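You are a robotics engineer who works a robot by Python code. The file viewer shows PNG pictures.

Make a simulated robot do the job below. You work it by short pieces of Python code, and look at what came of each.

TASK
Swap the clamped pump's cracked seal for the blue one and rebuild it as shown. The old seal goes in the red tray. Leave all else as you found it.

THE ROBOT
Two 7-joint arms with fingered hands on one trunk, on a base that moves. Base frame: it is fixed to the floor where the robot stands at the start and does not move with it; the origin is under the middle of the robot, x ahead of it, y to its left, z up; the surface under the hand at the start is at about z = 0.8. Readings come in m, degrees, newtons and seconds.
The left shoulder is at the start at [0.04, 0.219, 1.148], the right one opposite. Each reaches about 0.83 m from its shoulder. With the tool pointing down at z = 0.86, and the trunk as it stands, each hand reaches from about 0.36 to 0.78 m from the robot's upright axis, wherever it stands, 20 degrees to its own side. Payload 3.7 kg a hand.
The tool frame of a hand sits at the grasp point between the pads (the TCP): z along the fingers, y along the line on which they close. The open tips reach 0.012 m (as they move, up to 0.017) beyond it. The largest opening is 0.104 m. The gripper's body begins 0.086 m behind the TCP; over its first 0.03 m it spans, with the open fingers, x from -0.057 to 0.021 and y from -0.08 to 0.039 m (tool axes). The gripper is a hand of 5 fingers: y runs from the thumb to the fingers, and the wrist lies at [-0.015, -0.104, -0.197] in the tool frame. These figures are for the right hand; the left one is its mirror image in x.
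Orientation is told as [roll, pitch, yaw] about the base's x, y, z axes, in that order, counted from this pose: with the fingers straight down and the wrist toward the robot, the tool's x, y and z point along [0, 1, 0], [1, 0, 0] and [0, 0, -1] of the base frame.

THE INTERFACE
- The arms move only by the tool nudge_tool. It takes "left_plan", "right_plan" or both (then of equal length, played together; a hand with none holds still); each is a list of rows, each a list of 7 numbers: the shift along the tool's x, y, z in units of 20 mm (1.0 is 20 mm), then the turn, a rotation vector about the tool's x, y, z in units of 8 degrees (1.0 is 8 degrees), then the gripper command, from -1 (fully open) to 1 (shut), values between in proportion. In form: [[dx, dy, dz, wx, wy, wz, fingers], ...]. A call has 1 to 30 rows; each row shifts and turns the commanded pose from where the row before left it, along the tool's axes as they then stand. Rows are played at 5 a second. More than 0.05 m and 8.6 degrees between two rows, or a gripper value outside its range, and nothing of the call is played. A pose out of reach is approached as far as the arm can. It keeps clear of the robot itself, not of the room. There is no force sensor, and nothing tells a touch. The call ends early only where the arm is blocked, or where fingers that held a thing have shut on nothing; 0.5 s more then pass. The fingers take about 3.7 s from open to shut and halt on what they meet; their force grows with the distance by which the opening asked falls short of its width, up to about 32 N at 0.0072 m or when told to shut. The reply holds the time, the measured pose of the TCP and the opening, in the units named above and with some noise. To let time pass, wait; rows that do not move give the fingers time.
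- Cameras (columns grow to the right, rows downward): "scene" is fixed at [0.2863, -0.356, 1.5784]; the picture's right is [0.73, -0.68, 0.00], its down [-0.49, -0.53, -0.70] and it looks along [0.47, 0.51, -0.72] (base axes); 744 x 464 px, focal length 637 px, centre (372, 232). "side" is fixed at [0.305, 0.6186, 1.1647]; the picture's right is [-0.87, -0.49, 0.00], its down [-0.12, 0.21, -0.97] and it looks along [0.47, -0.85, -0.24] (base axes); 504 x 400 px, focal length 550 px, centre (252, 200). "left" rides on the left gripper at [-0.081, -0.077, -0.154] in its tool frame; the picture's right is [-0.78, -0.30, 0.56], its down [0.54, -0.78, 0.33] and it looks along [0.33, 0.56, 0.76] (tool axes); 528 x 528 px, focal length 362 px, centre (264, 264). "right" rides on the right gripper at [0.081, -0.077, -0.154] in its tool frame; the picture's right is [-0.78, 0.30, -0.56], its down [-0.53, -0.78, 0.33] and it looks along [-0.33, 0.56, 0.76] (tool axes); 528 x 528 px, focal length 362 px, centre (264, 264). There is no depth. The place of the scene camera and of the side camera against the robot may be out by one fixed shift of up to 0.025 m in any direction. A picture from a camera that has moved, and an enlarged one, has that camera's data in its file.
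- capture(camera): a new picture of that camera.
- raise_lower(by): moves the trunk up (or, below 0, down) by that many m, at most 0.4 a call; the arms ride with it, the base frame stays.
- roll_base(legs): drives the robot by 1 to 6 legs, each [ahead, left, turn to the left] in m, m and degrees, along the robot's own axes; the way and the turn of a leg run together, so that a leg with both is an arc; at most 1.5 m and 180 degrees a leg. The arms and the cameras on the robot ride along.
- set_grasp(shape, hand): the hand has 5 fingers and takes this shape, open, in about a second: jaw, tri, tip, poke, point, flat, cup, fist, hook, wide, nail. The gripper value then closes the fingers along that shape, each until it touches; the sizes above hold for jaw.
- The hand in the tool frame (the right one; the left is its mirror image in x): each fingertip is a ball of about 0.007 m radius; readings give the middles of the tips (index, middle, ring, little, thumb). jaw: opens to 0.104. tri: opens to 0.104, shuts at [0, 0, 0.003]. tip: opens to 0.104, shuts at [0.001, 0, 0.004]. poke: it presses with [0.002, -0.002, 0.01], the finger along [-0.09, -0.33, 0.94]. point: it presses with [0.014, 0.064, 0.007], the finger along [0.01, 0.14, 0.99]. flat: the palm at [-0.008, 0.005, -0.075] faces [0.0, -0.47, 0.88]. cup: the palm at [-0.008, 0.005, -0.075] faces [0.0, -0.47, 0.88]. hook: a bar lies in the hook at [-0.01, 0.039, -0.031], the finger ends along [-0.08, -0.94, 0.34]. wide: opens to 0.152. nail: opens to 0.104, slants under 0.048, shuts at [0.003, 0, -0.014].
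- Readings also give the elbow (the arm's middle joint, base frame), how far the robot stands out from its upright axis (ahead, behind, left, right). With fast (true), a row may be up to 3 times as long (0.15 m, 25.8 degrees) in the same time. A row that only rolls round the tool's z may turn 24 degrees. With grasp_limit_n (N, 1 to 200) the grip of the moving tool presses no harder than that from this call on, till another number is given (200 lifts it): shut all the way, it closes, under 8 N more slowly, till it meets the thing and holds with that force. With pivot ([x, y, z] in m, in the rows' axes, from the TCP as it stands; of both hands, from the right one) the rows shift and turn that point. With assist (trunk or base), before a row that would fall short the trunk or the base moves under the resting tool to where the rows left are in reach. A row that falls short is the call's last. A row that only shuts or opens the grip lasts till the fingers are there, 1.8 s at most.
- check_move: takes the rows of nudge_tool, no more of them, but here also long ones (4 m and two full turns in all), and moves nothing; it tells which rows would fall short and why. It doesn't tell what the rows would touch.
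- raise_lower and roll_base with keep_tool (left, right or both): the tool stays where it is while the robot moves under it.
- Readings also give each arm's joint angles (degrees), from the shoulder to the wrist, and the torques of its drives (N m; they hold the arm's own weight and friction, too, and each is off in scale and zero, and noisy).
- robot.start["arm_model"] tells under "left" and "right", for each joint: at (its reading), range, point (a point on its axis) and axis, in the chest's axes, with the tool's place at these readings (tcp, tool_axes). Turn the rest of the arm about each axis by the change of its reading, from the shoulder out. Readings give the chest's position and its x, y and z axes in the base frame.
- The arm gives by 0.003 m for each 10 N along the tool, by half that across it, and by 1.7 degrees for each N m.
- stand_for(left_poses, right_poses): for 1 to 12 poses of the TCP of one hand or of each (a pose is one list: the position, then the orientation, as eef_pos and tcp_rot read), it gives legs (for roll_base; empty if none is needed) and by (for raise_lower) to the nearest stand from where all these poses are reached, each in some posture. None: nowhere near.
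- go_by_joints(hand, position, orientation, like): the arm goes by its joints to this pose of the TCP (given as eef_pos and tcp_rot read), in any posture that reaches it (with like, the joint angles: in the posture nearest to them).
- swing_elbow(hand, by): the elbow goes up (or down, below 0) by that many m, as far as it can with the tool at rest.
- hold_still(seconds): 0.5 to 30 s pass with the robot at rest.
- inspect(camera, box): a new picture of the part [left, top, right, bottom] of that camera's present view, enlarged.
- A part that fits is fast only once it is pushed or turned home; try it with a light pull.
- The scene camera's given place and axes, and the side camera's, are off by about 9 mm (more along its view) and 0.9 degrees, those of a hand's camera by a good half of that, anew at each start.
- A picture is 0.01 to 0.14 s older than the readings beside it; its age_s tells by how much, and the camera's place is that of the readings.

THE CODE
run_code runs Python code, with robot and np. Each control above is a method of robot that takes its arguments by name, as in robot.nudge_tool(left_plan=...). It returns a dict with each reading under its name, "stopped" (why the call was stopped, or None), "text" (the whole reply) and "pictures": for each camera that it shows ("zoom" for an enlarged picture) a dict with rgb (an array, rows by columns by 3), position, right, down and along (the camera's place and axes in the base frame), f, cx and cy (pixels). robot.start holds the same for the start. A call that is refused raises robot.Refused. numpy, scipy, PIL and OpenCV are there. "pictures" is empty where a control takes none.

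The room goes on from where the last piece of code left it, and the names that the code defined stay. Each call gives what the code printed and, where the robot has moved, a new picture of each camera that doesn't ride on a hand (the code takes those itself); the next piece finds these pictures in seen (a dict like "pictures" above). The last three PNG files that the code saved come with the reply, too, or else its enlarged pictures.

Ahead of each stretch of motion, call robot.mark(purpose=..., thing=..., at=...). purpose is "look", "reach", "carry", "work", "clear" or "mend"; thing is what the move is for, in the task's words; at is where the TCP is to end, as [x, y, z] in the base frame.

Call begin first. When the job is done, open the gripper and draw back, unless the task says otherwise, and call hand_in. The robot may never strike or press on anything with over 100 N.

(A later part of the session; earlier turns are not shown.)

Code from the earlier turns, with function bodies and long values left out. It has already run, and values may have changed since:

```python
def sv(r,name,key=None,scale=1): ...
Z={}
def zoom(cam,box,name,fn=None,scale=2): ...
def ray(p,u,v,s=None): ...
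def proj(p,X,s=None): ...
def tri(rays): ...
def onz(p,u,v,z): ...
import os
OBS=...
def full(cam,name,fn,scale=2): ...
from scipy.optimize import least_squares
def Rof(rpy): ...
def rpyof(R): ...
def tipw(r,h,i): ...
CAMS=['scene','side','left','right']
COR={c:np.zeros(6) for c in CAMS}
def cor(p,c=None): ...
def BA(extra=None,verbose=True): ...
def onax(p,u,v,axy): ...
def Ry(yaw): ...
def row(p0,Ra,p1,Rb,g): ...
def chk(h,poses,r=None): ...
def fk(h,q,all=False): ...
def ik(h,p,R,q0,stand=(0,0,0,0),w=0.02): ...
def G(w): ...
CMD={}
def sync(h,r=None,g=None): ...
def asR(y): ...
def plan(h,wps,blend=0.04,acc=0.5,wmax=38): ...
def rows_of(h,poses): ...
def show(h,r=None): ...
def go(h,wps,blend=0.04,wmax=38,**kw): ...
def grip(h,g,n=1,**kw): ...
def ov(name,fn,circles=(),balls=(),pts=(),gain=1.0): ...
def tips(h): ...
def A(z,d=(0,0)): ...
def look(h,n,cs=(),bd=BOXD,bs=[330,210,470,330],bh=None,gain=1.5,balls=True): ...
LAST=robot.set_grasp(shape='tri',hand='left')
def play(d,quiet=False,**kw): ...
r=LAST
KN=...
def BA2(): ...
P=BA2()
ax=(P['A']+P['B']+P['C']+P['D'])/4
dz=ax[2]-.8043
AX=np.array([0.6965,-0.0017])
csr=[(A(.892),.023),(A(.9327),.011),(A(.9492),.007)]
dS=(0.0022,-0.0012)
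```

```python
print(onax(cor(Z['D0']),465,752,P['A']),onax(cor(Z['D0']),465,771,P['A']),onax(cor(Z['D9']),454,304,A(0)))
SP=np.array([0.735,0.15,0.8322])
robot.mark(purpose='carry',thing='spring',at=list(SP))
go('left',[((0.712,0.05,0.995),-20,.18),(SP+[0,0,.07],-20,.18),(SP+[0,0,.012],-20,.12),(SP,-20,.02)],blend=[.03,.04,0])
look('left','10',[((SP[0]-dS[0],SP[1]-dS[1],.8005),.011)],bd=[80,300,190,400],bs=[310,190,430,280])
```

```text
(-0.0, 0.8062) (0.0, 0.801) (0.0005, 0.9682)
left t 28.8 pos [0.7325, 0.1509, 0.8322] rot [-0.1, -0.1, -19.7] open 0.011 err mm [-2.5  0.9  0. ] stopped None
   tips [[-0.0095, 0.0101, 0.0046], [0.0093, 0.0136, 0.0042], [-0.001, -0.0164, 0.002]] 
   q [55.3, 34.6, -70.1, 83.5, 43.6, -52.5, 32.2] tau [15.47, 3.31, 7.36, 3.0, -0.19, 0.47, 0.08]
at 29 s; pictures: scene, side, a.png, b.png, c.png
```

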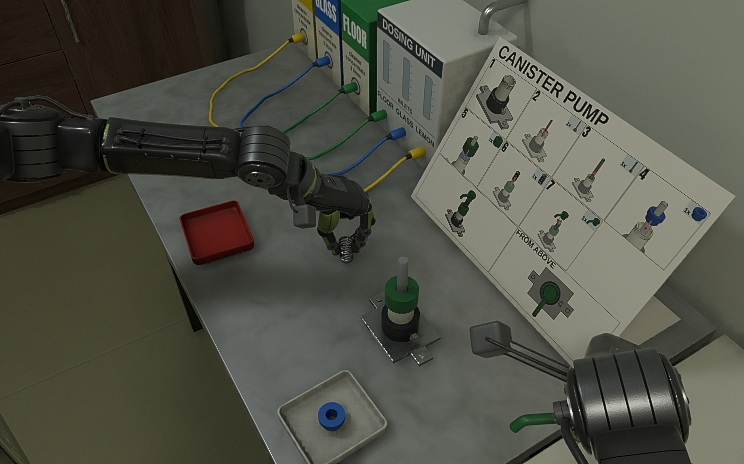

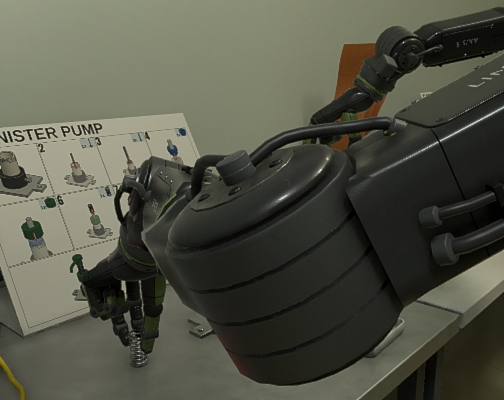

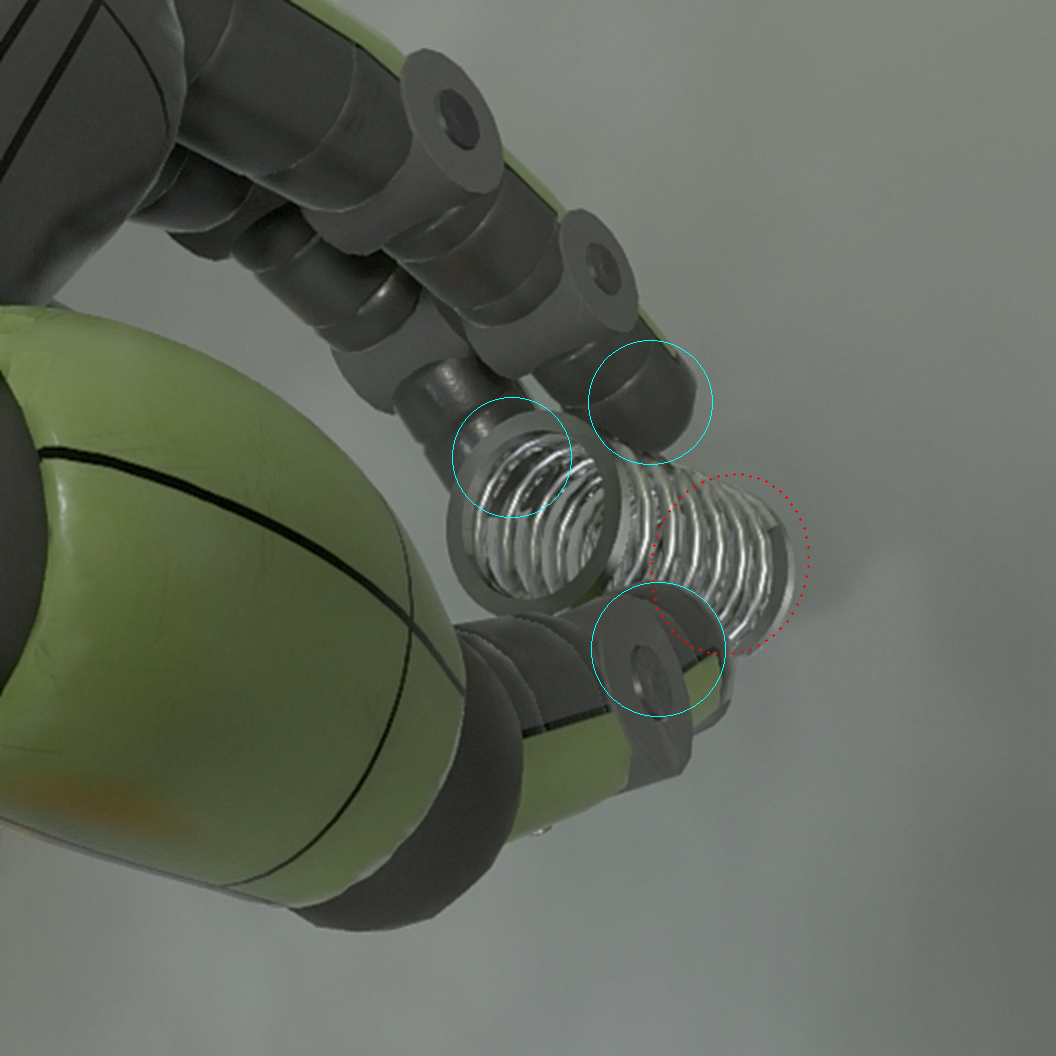

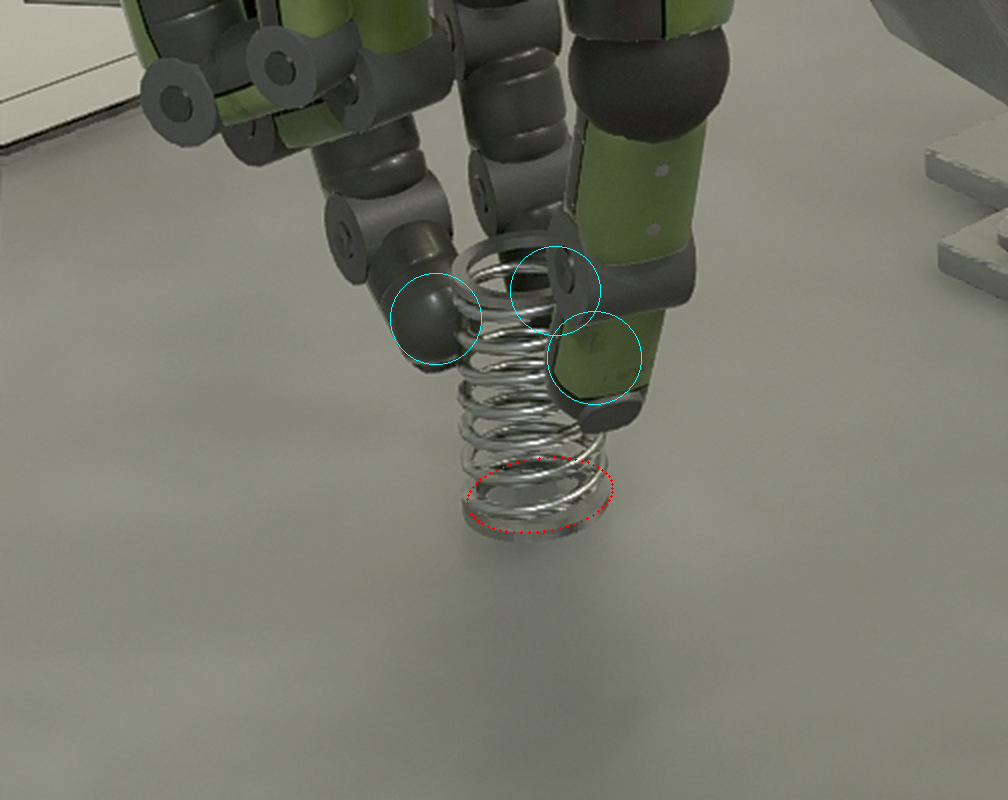

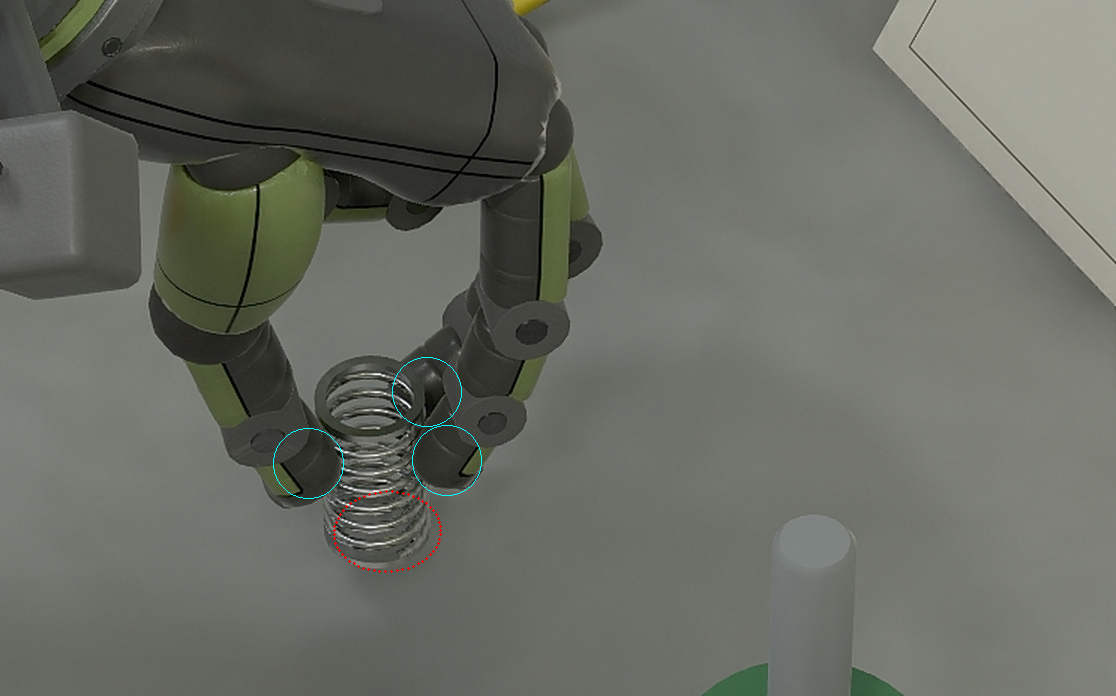

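```python
CMD['left'][0]=CMD['left'][0]+[-.0012,.0002,.0003]; SP=CMD['left'][0].copy()
print(chk('left',[(A(1.0),Ry(-60)),(A(.885),Ry(-105))]+[(A(.885),Ry(y)) for y in range(-95,100,10)])[:260])
print(chk('left',[(A(1.0),Ry(-60)),(A(.885),Ry(-100))]+[(A(.885),Ry(y)) for y in range(-105,-140,-5)])[:260])
robot.mark(purpose='clear',thing='spring',at=list(SP+[0,0,.06]))
grip('left',G(.04),1)
robot.mark(purpose='reach',thing='cap',at=list(A(.885)))
go('left',[(SP+[0,0,.05],-20,.1,G(.045)),(SP+[-.005,-.02,.15],-50,.2,G(.06)),(A(.99),-85,.16,G(.064)),(A(.94),-100,.1),(A(.885),-100,.07)],blend=[.02,.04,.02,0])
look('left','11',csr,bd=[180,215,290,315],bs=[330,220,470,340])
```

```text
left hand would fall short: row 22 (row 22: joint 2 at its end (1 is at the shoulder); short by 0.001 m and 4.0 degrees; the last pose is in reach with the trunk moved by -0.05 m; with assist the robot looks for a place from which the rows are in reach)
left f
left hand would fall short: row 8, 9 (row 8: the arm is stretched; short by 0.001 m and 5.0 degrees; no clear posture reaches the last pose from here; it does with the base 0.1 m ahead and 0.0 to the left; it does with the tool turned by [0.0, -30.0, 0.0] degr
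left t 30.3 pos [0.7327, 0.1509, 0.8321] rot [-0.2, -0.1, -20.0] open 0.0391 err mm [-1.1  0.7 -0.4] stopped None
   tips [[-0.0088, 0.0271, 0.004], [0.0087, 0.0268, 0.0042], [-0.0009, -0.0293, 0.002]] 
   q [55.3, 34.6, -70.1, 83.4, 43.6, -52.5, 32.2] tau [15.97, 3.34, 7.35, 2.65, -0.2, 0.5, 0.05]
left t 34.6 pos [0.6979, -0.0011, 0.886] rot [-0.2, 0.2, -100.0] open 0.0642 err mm [1.4 0.6 1. ] stopped None
   tips [[-0.009, 0.039, 0.0044], [0.0083, 0.0387, 0.0036], [-0.0004, -0.0388, 0.0035]] 
   q [66.6, 9.6, -66.4, 52.1, 93.8, -74.0, -67.3] tau [18.52, 0.82, 5.98, 3.06, 0.77, 0.22, 0.1]
at 35 s; pictures: scene, side, a.png, b.png, c.png
```

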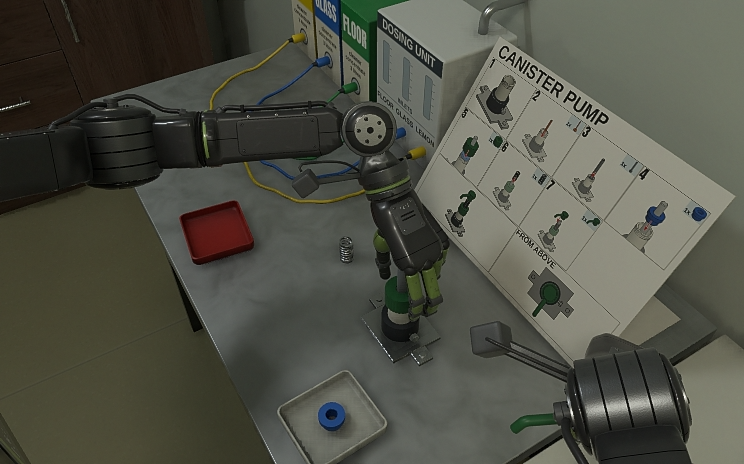

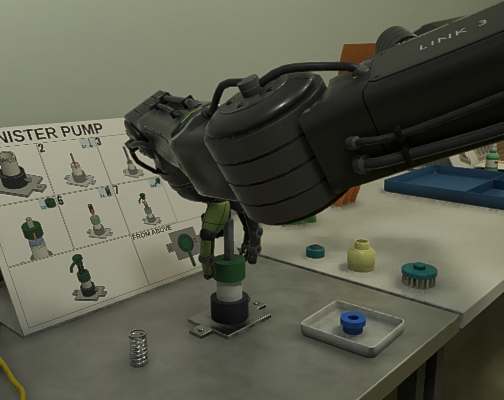

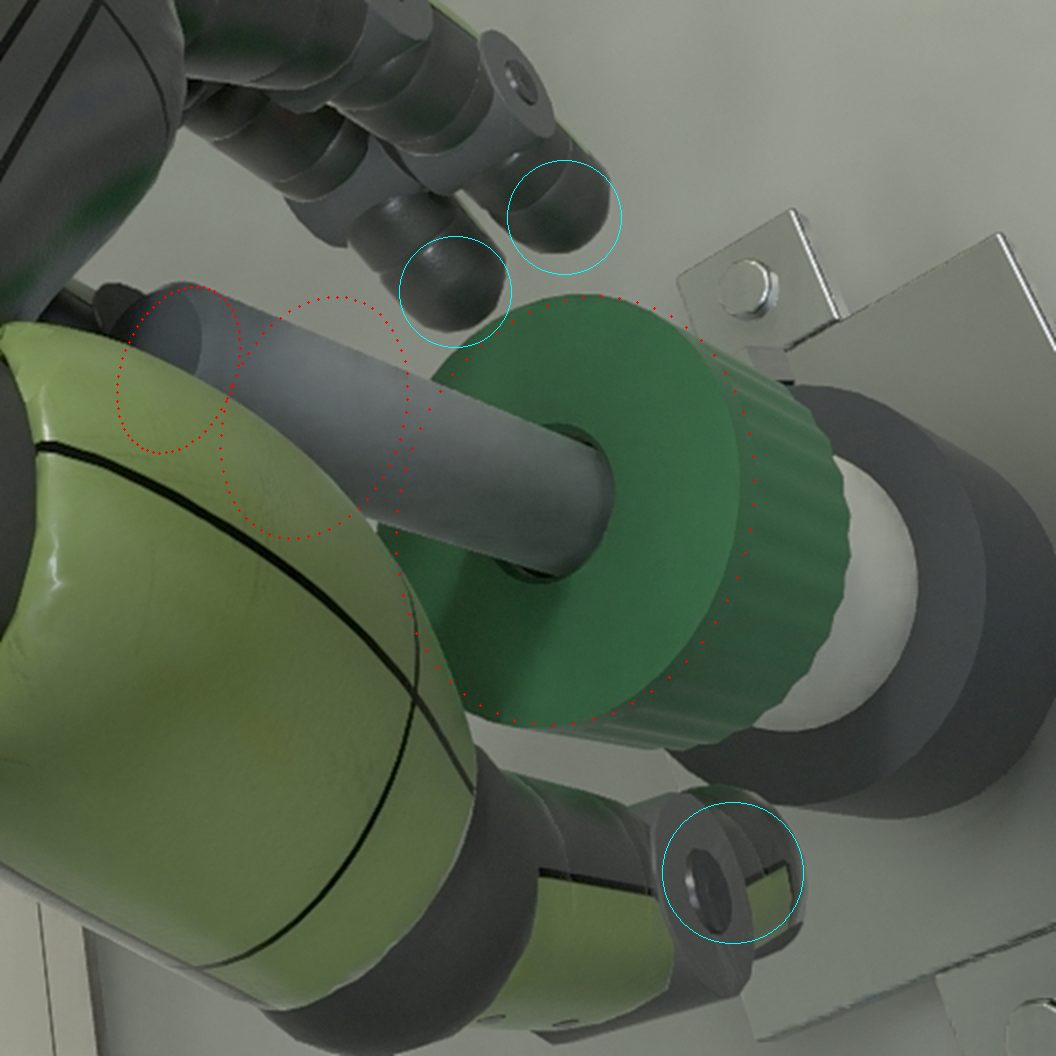

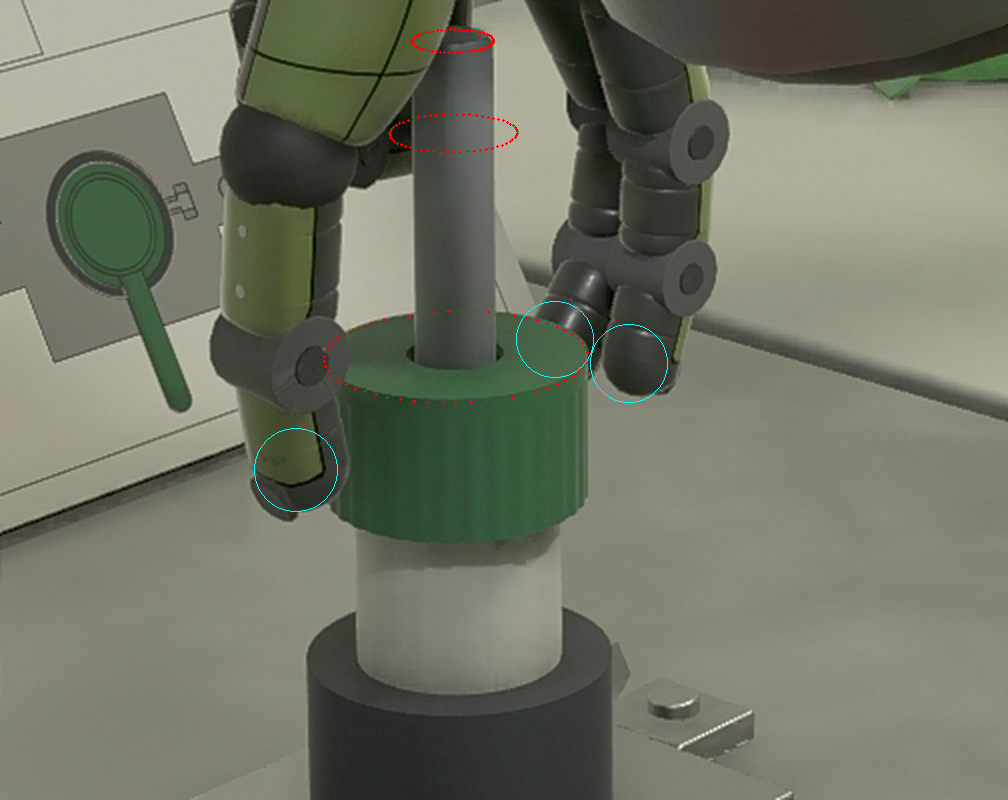

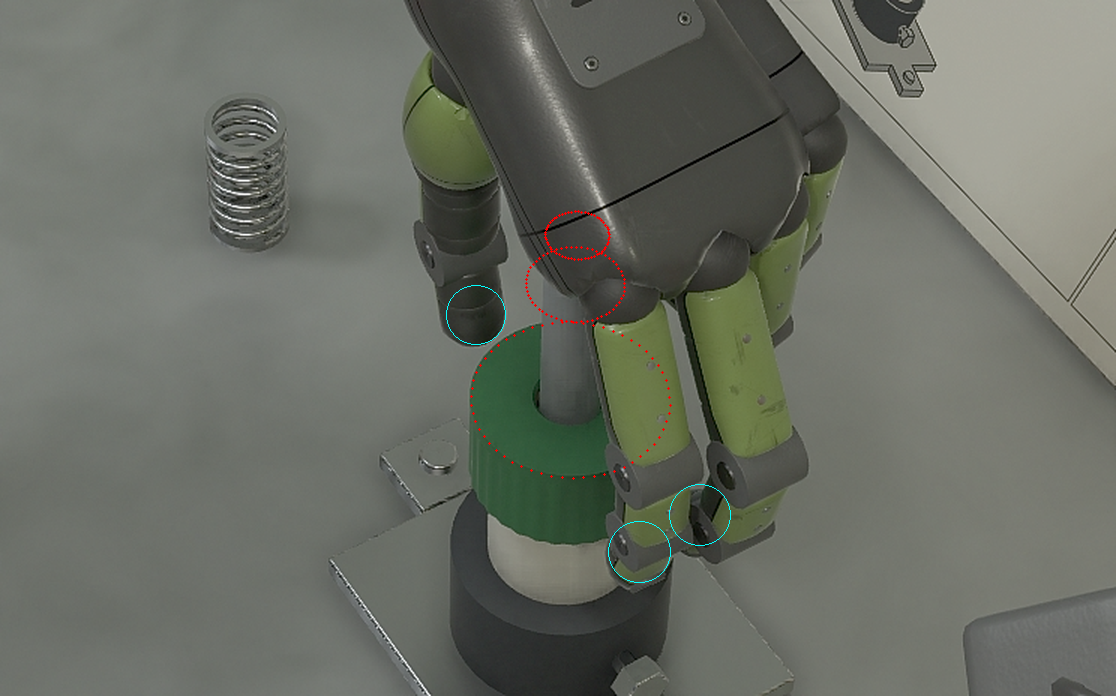

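```python
def yawof(h): return rpyof(CMD[h][1])[2]
def turn(h,to,step=14,**kw):
    y0=yawof(h);n=int(np.ceil(abs(to-y0)/step))+1;w=np.ones(n);w[0]=w[-1]=.5;ys=y0+(to-y0)*np.cumsum(w)/w.sum()
    return play({h:[(CMD[h][0],Ry(y),CMD[h][2]) for y in ys]},**kw)
robot.mark(purpose='work',thing='cap',at=list(A(.885)))
grip('left',1,2,grasp_limit_n=200)
zoom('left',[148,220,368,440],'H12a','z.png');os.remove('z.png')
turn('left',80)
look('left','12',csr+[(A(.8657),.023)],bd=[180,215,290,315],bs=[330,220,470,340],balls=False)
```

```text
left t 36.5 pos [0.698, -0.0016, 0.8863] rot [-0.2, 0.1, -99.9] open 0.0332 err mm [1.5 0.1 1.3] stopped None
   tips [[-0.009, 0.0234, 0.004], [0.0082, 0.0249, 0.0045], [-0.0018, -0.0276, 0.0029]] 
   q [66.7, 9.6, -66.4, 52.1, 93.8, -73.9, -67.2] tau [18.83, 1.76, 5.84, 2.73, 0.41, 0.16, 0.08]
left t 39.8 pos [0.6979, -0.0018, 0.8881] rot [-0.2, -0.2, 80.3] open 0.0306 err mm [ 1.4 -0.1  3.1] stopped None
   tips [[-0.009, 0.0234, 0.004], [0.0082, 0.0249, 0.0045], [0.0016, -0.0266, 0.003]] 
   q [70.3, -15.9, -77.8, 38.8, 36.5, -110.8, 129.7] tau [15.12, -1.46, 3.86, 1.4, 0.07, -0.34, 0.06]
at 40 s; pictures: scene, side, a.png, b.png, c.png
```

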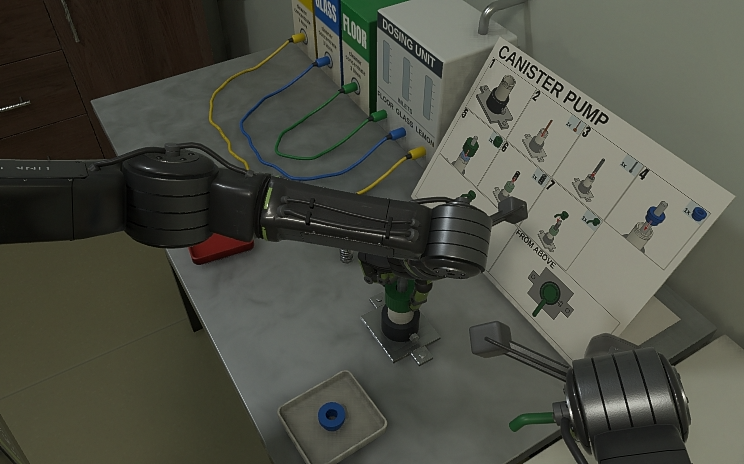

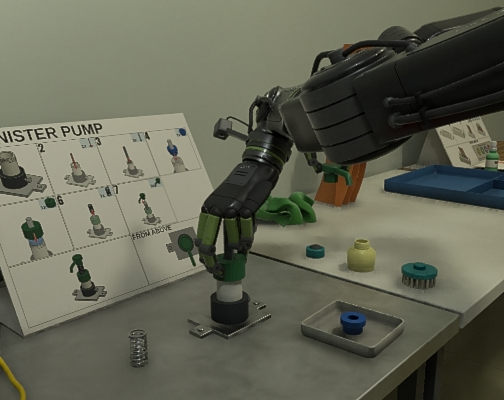

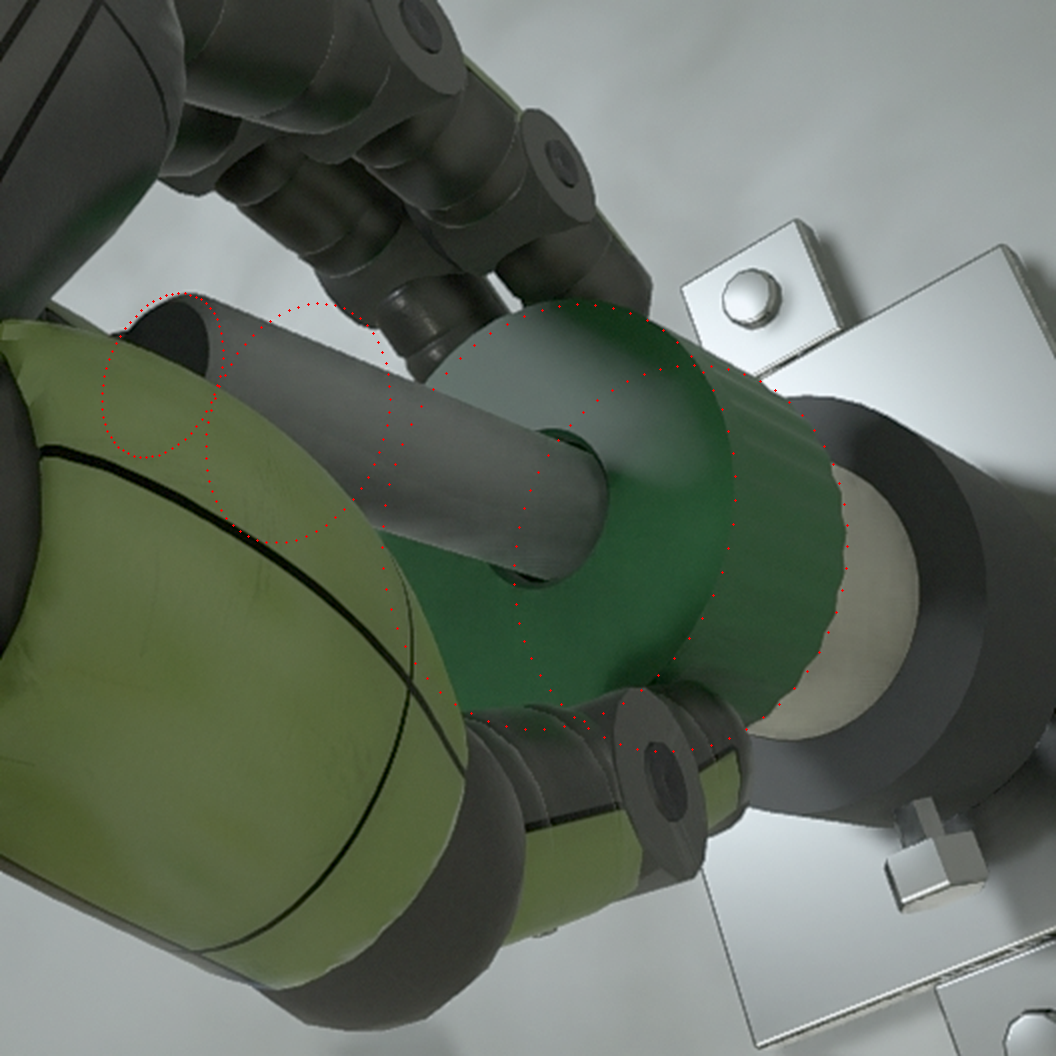

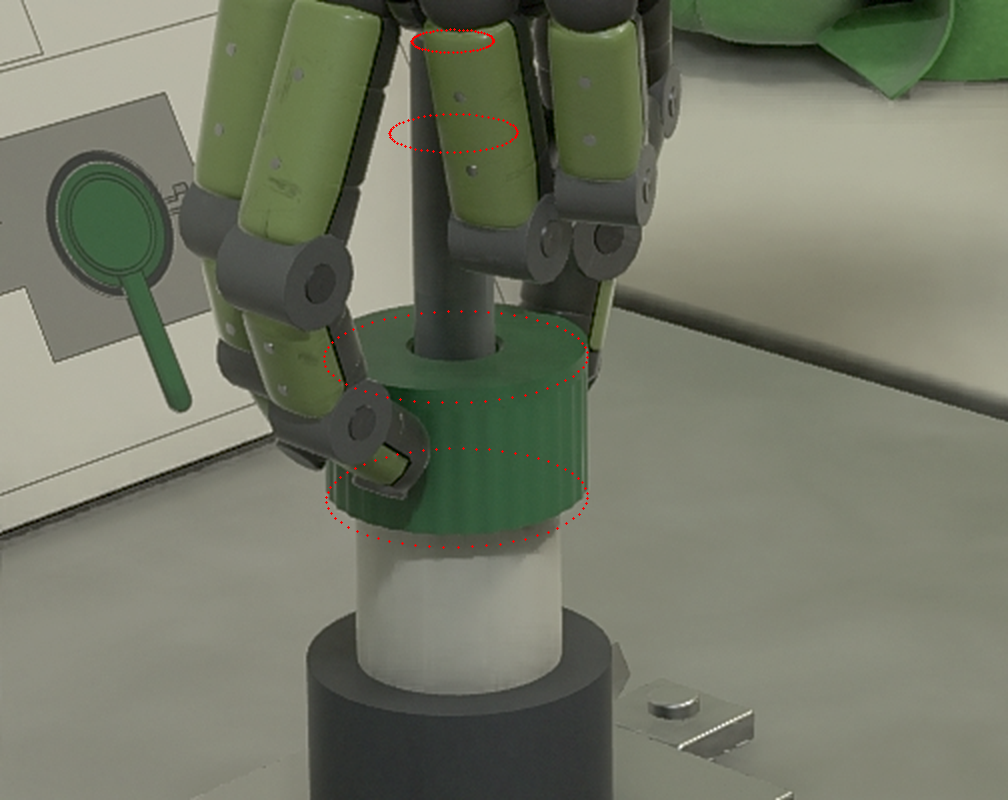

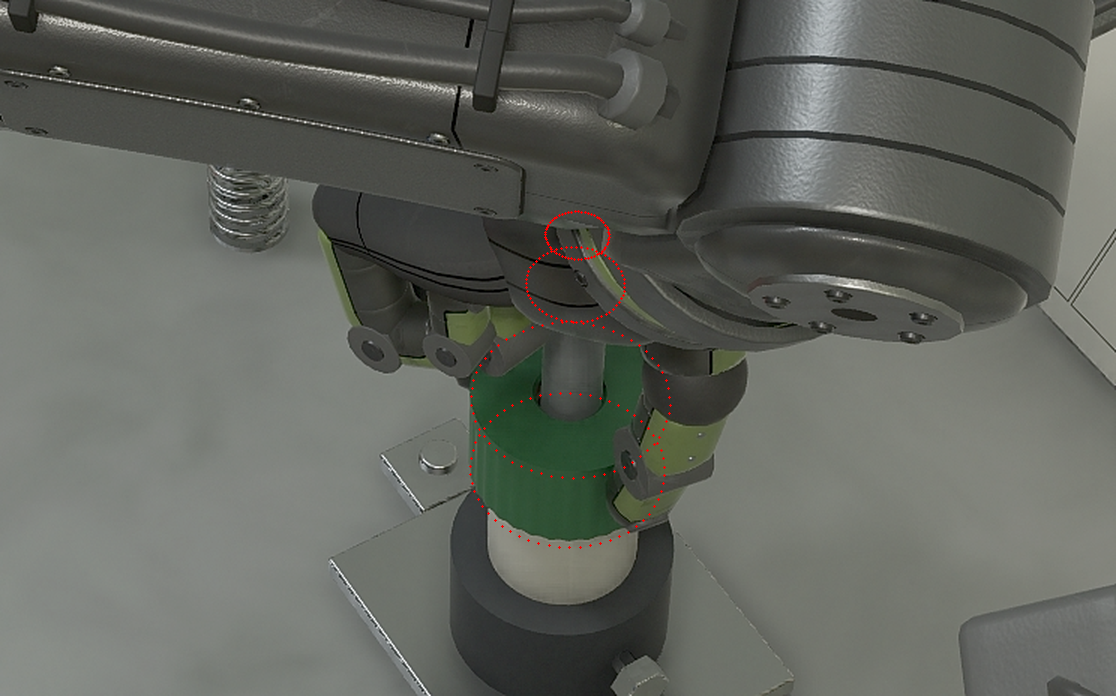

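```python
CMD['left'][0]=CMD['left'][0]+[.0005,0,.0007]; SP=SP+[.0005,0,.0007]
robot.mark(purpose='work',thing='cap',at=list(A(.890)))
grip('left',G(.06),1,quiet=True)
turn('left',-100,20)
play({'left':[(A(.8865),Ry(-100),G(.056))]+[(A(.8865),Ry(-100),1)]*2})
play({'left':[(A(.8885),Ry(-95),1)]},quiet=True)
turn('left',80)
look('left','13',csr+[(A(.8657),.023)],bd=[180,215,290,315],bs=[330,220,470,340],balls=False)
```

```text
left t 44.1 pos [0.6962, -0.0026, 0.8854] rot [0.0, -0.1, -99.8] open 0.0604 err mm [-0.8 -0.9 -0.3] stopped None
   tips [[-0.009, 0.0367, 0.0037], [0.0087, 0.0375, 0.0047], [0.0007, -0.0366, 0.003]] 
   q [73.9, 11.8, -84.3, 52.6, 110.7, -65.4, -69.1] tau [18.67, 1.03, 6.6, 1.84, 0.72, 0.2, 0.1]
left t 46.0 pos [0.6955, -0.0012, 0.8861] rot [-0.2, -0.1, -100.0] open 0.0324 err mm [-1.   0.5 -0.4] stopped None
   tips [[-0.0081, 0.0249, 0.0043], [0.0099, 0.0254, 0.0033], [0.0006, -0.026, 0.0026]] 
   q [74.0, 11.8, -84.2, 52.4, 110.8, -65.8, -69.3] tau [19.5, 0.06, 7.2, 0.76, 0.76, 0.65, 0.0]
left t 49.8 pos [0.6982, -0.0021, 0.8883] rot [-0.1, -0.3, 80.3] open 0.0316 err mm [ 1.7 -0.4 -0.2] stopped None
   tips [[-0.0081, 0.0249, 0.0043], [0.0099, 0.0262, 0.0038], [0.0006, -0.026, 0.0026]] 
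   q [74.1, -15.3, -87.4, 39.3, 48.2, -108.6, 133.1] tau [16.9, -0.56, 4.1, 1.06, 0.12, -2.23, -0.11]
at 50 s; pictures: scene, side, a.png, b.png, c.png
```

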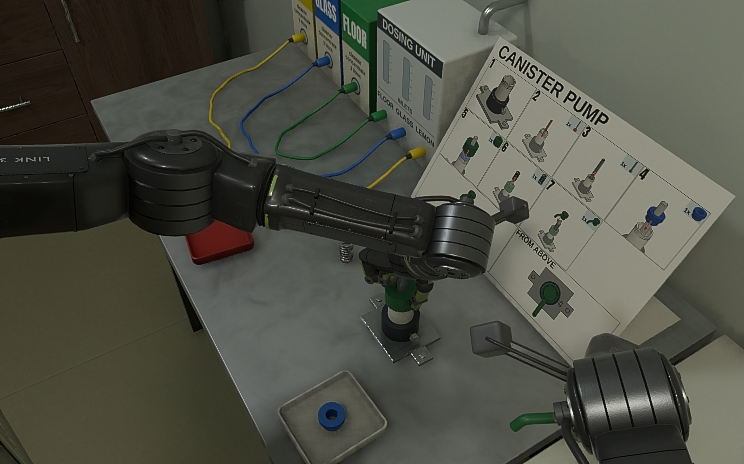

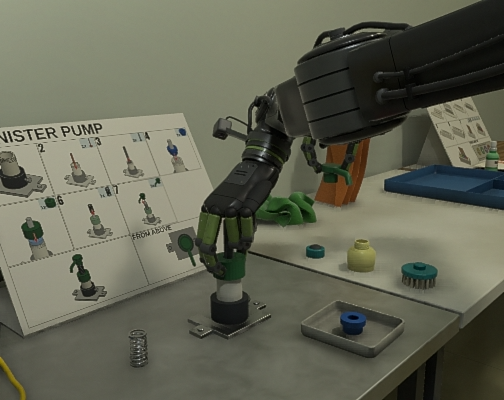

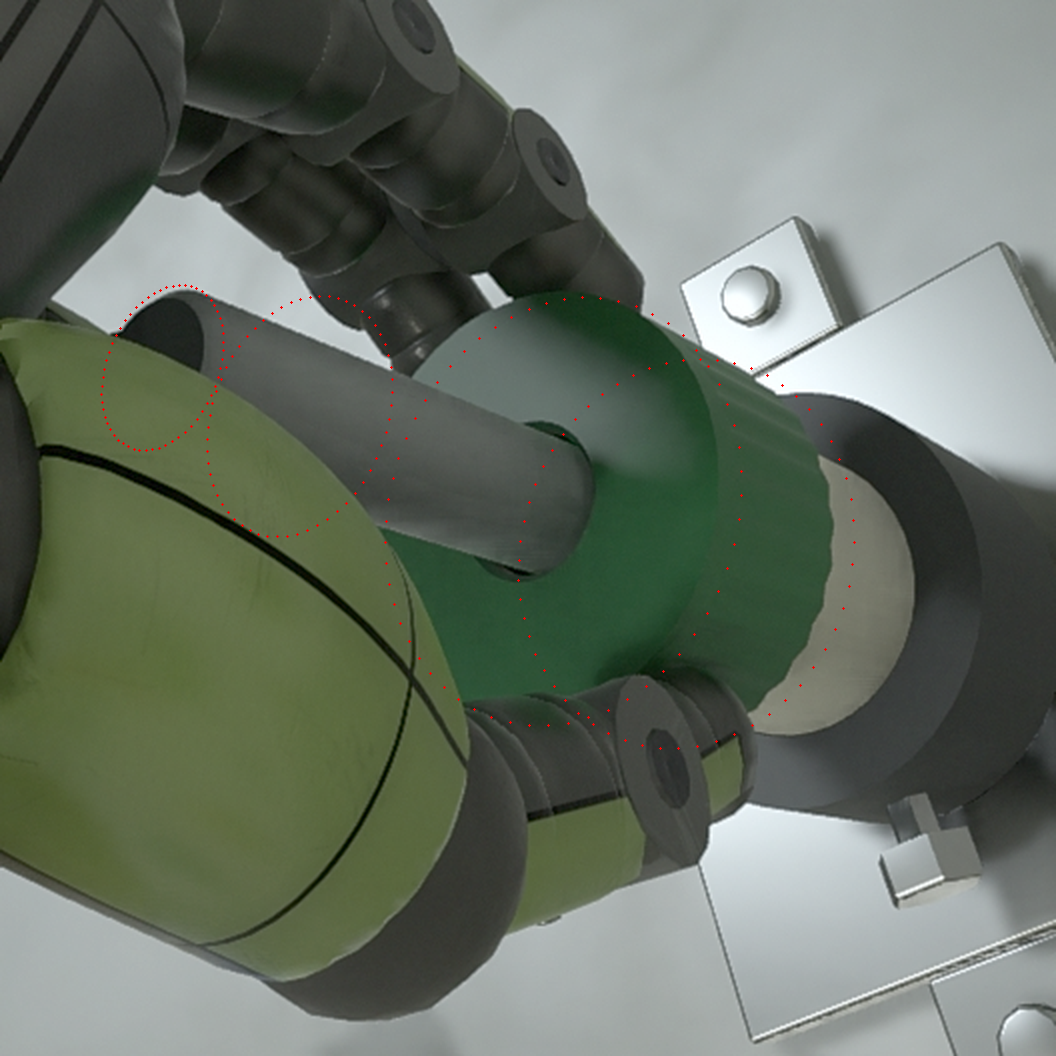

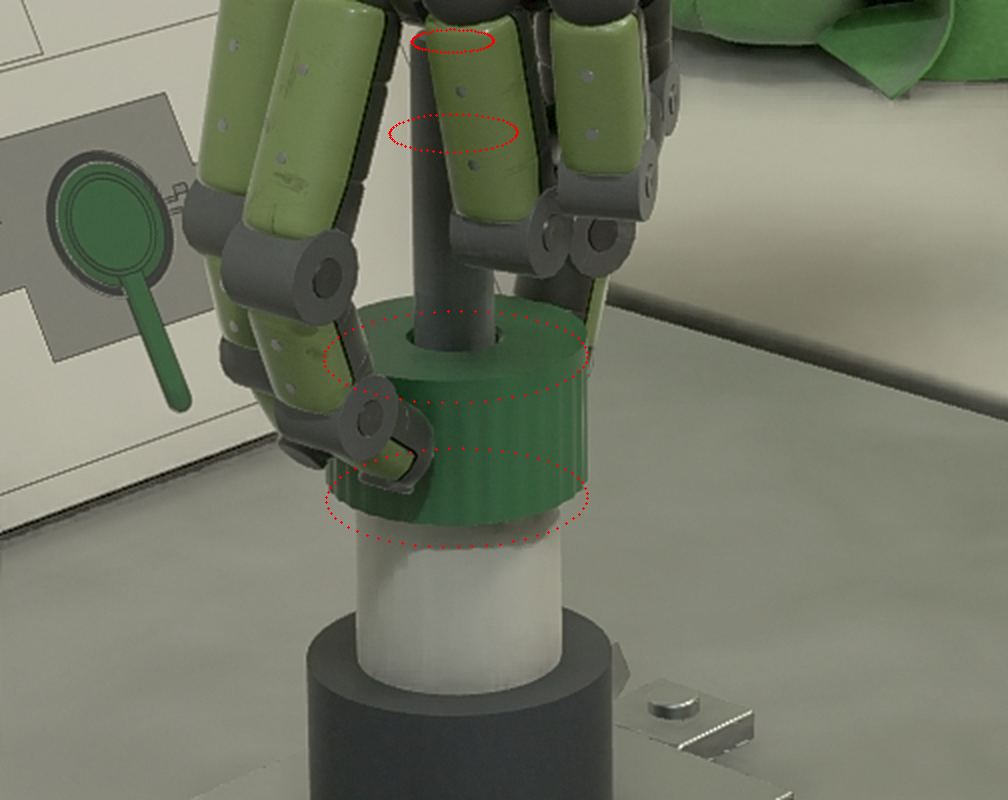

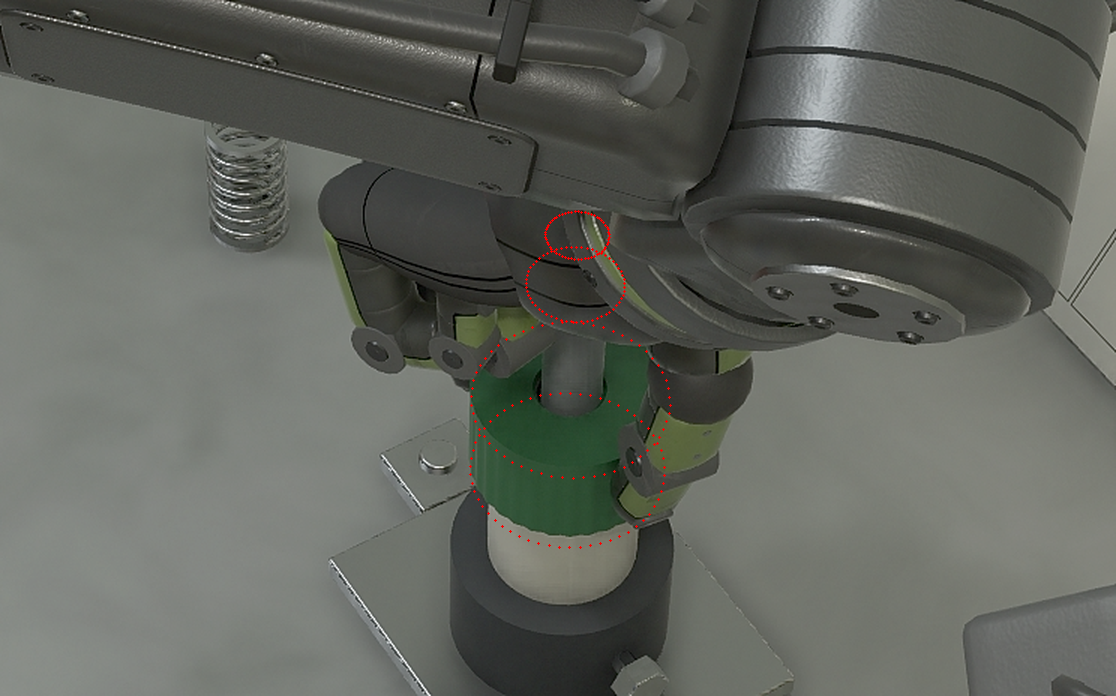

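```python
play({'left':[(A(.8898),Ry(80),1),(A(.891),Ry(80),1)]})
zoom('side',[180,215,290,315],'D14','b.png');ov('D14','b.png',csr+[(A(.8657),.023)],gain=1.5)
def capedge(n):
    p=Z[n];a=p['rgb'].astype(float);u=int(proj(cor(p),A(.865),1)[0]);c=a[:,u-4:u+5].mean(1);g=(c[:,1]-c[:,0])/(c[:,1]+c[:,0]+1)
    v0=int(proj(cor(p),A(.835),1)[1]);v=v0
    while g[v]<.17: v-=1
    vv=v+(g[v]-.17)/(g[v]-g[v+1]);d=AX-cor(p)['position'][:2];d/=np.linalg.norm(d)
    return onax(dict(cor(p),scale=1),u,vv,AX-d*.023)[1]
for n in ['D0','D2','D11','D12','D13','D14']: print(n,capedge(n))
```

```text
left t 50.2 pos [0.6981, -0.002, 0.8886] rot [-0.1, -0.2, 80.3] open 0.0316 err mm [ 1.6 -0.3 -2.4] stopped None
   tips [[-0.0081, 0.0249, 0.0043], [0.0099, 0.0262, 0.0038], [0.0006, -0.026, 0.0026]] 
   q [74.1, -15.2, -87.3, 39.6, 48.2, -108.8, 133.2] tau [19.12, -0.32, 4.49, 1.02, -0.19, -2.6, -0.12]
D0 0.8664
D2 0.8665
D11 0.8665
D12 0.8682
D13 0.8697
D14 0.8697
at 50 s; pictures: scene, side, b.png
```

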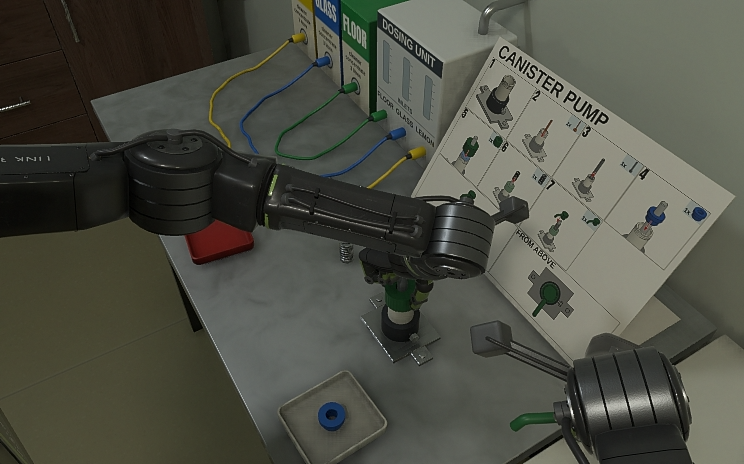

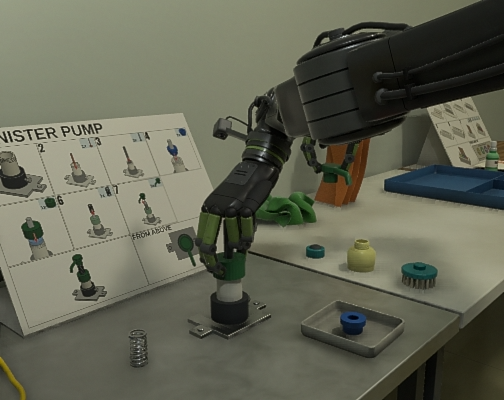

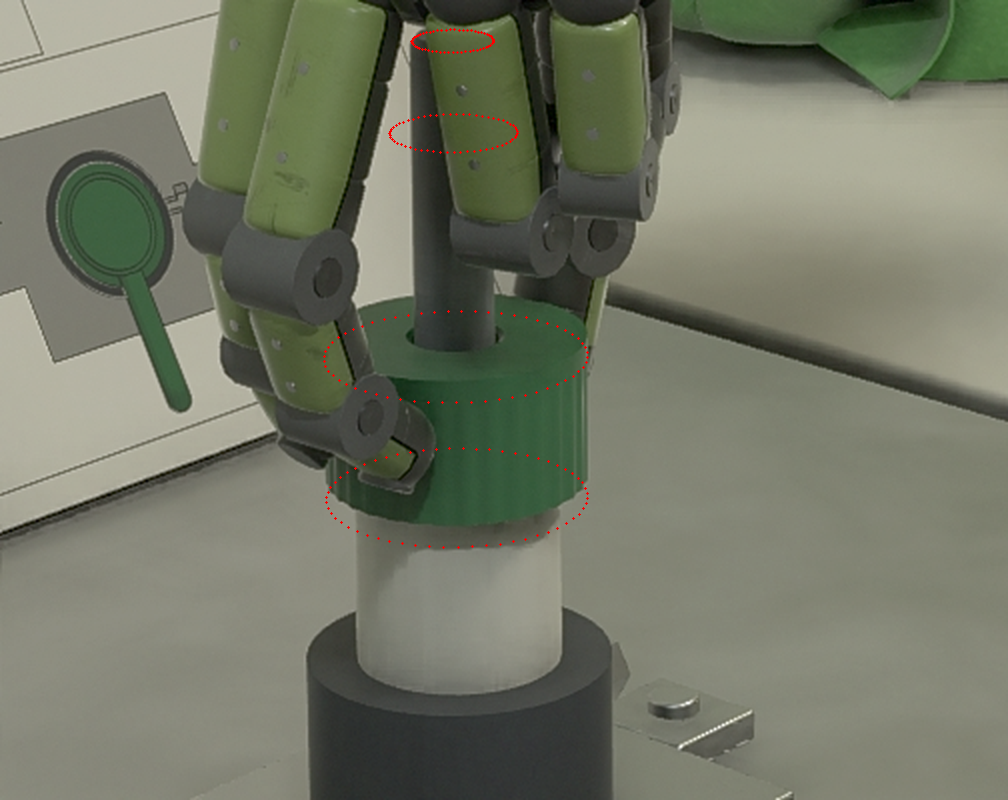

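```python
robot.mark(purpose='work',thing='cap',at=list(A(.892)))
play({'left':[(A(.8885),Ry(80),G(.06))]*2},quiet=True)
turn('left',-100,20)
grip('left',1,2)
play({'left':[(A(.8905),Ry(-96),1),(A(.8915),Ry(-88),1)]+[(A(.8915),Ry(y),1) for y in (-74,-60,-46,-32,-20)]})
zoom('side',[180,215,290,315],'D15','b.png');ov('D15','b.png',csr+[(A(.8657),.023)],gain=1.5)
print(capedge('D15'))
```

```text
left t 53.9 pos [0.6958, -0.0014, 0.8876] rot [0.2, -0.1, -100.0] open 0.0607 err mm [-0.7  0.3 -0.9] stopped None
   tips [[-0.0077, 0.038, 0.0039], [0.0082, 0.037, 0.004], [0.0001, -0.0382, 0.0026]] 
   q [74.4, 12.1, -84.6, 53.2, 111.1, -65.4, -68.9] tau [18.81, 1.18, 6.72, 1.18, 0.69, 0.24, 0.09]
left t 55.8 pos [0.6947, -0.0033, 0.8868] rot [0.1, -0.1, -100.0] open 0.0341 err mm [-1.8 -1.6 -1.7] stopped None
   tips [[-0.0081, 0.0227, 0.0034], [0.0087, 0.0242, 0.004], [-0.0002, -0.0274, 0.0022]] 
   q [74.4, 11.9, -84.5, 52.8, 111.2, -65.5, -69.1] tau [19.45, 1.52, 7.0, 1.07, 0.72, 0.26, 0.02]
left t 57.6 pos [0.6963, -0.002, 0.8899] rot [-0.4, -0.2, -20.1] open 0.0308 err mm [-0.2 -0.3 -1.6] stopped None
   tips [[-0.0089, 0.0237, 0.0043], [0.0088, 0.0249, 0.0037], [-0.0002, -0.0273, 0.0029]] 
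   q [76.6, 19.5, -95.0, 89.0, 44.2, -59.2, 62.9] tau [18.02, 1.08, 8.84, 1.29, -0.45, -0.2, 0.09]
0.8707
at 58 s; pictures: scene, side, b.png
```

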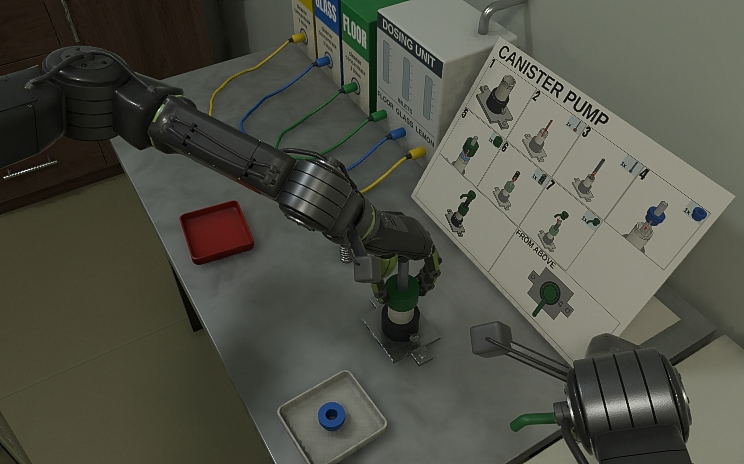

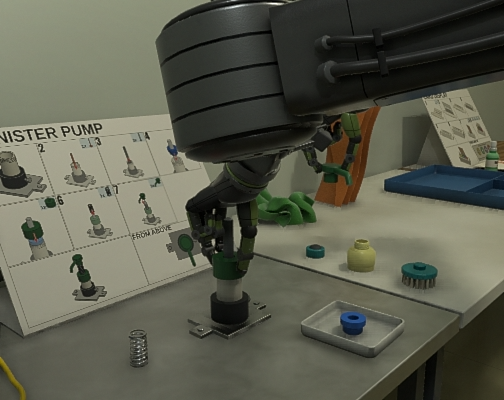

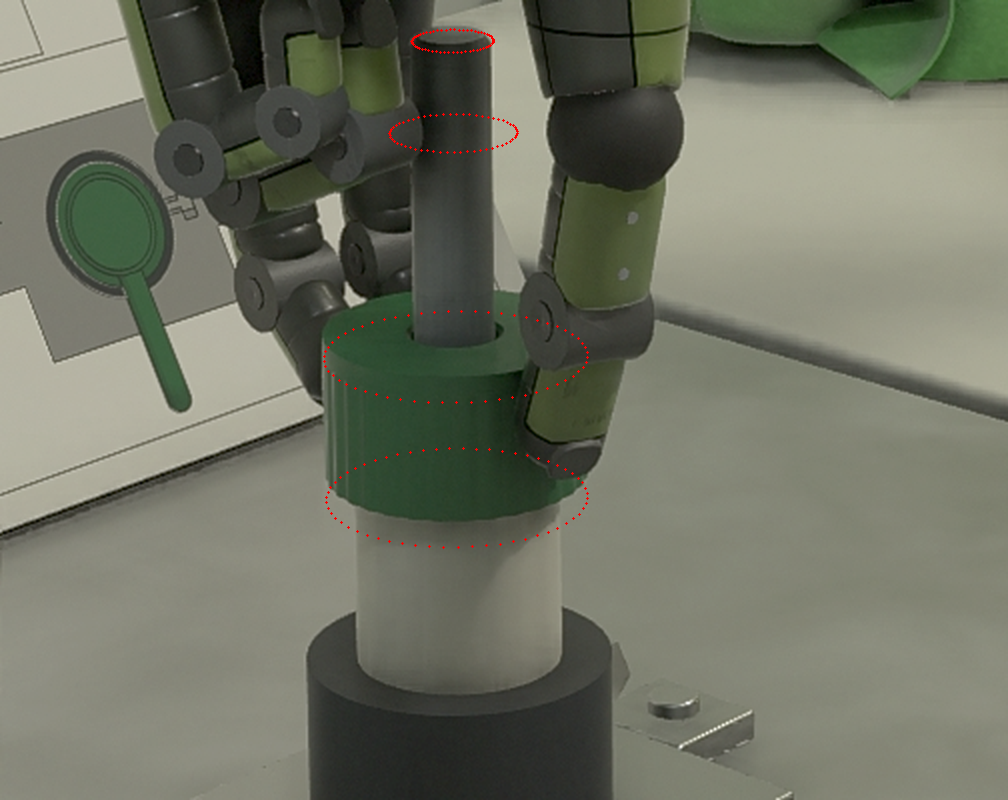

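```python
play({'left':[(A(.8925),Ry(y),1) for y in (-12,2,16,28,35)]})
zoom('side',[180,215,290,315],'D16','b.png');ov('D16','b.png',csr+[(A(.8657),.023)],gain=1.5)
print(capedge('D16'))
```

```text
left t 59.0 pos [0.6978, -0.0019, 0.8899] rot [-0.4, -0.1, 35.2] open 0.0298 err mm [ 1.3 -0.2 -2.6] stopped None
   tips [[-0.0093, 0.0229, 0.0039], [0.007, 0.0245, 0.0048], [-0.0002, -0.0273, 0.0029]] 
   q [73.3, 3.2, -90.3, 75.8, 38.6, -96.3, 108.4] tau [18.16, -1.5, 7.98, 2.49, -0.12, -1.1, -0.01]
0.8711
at 59 s; pictures: scene, side, b.png
```

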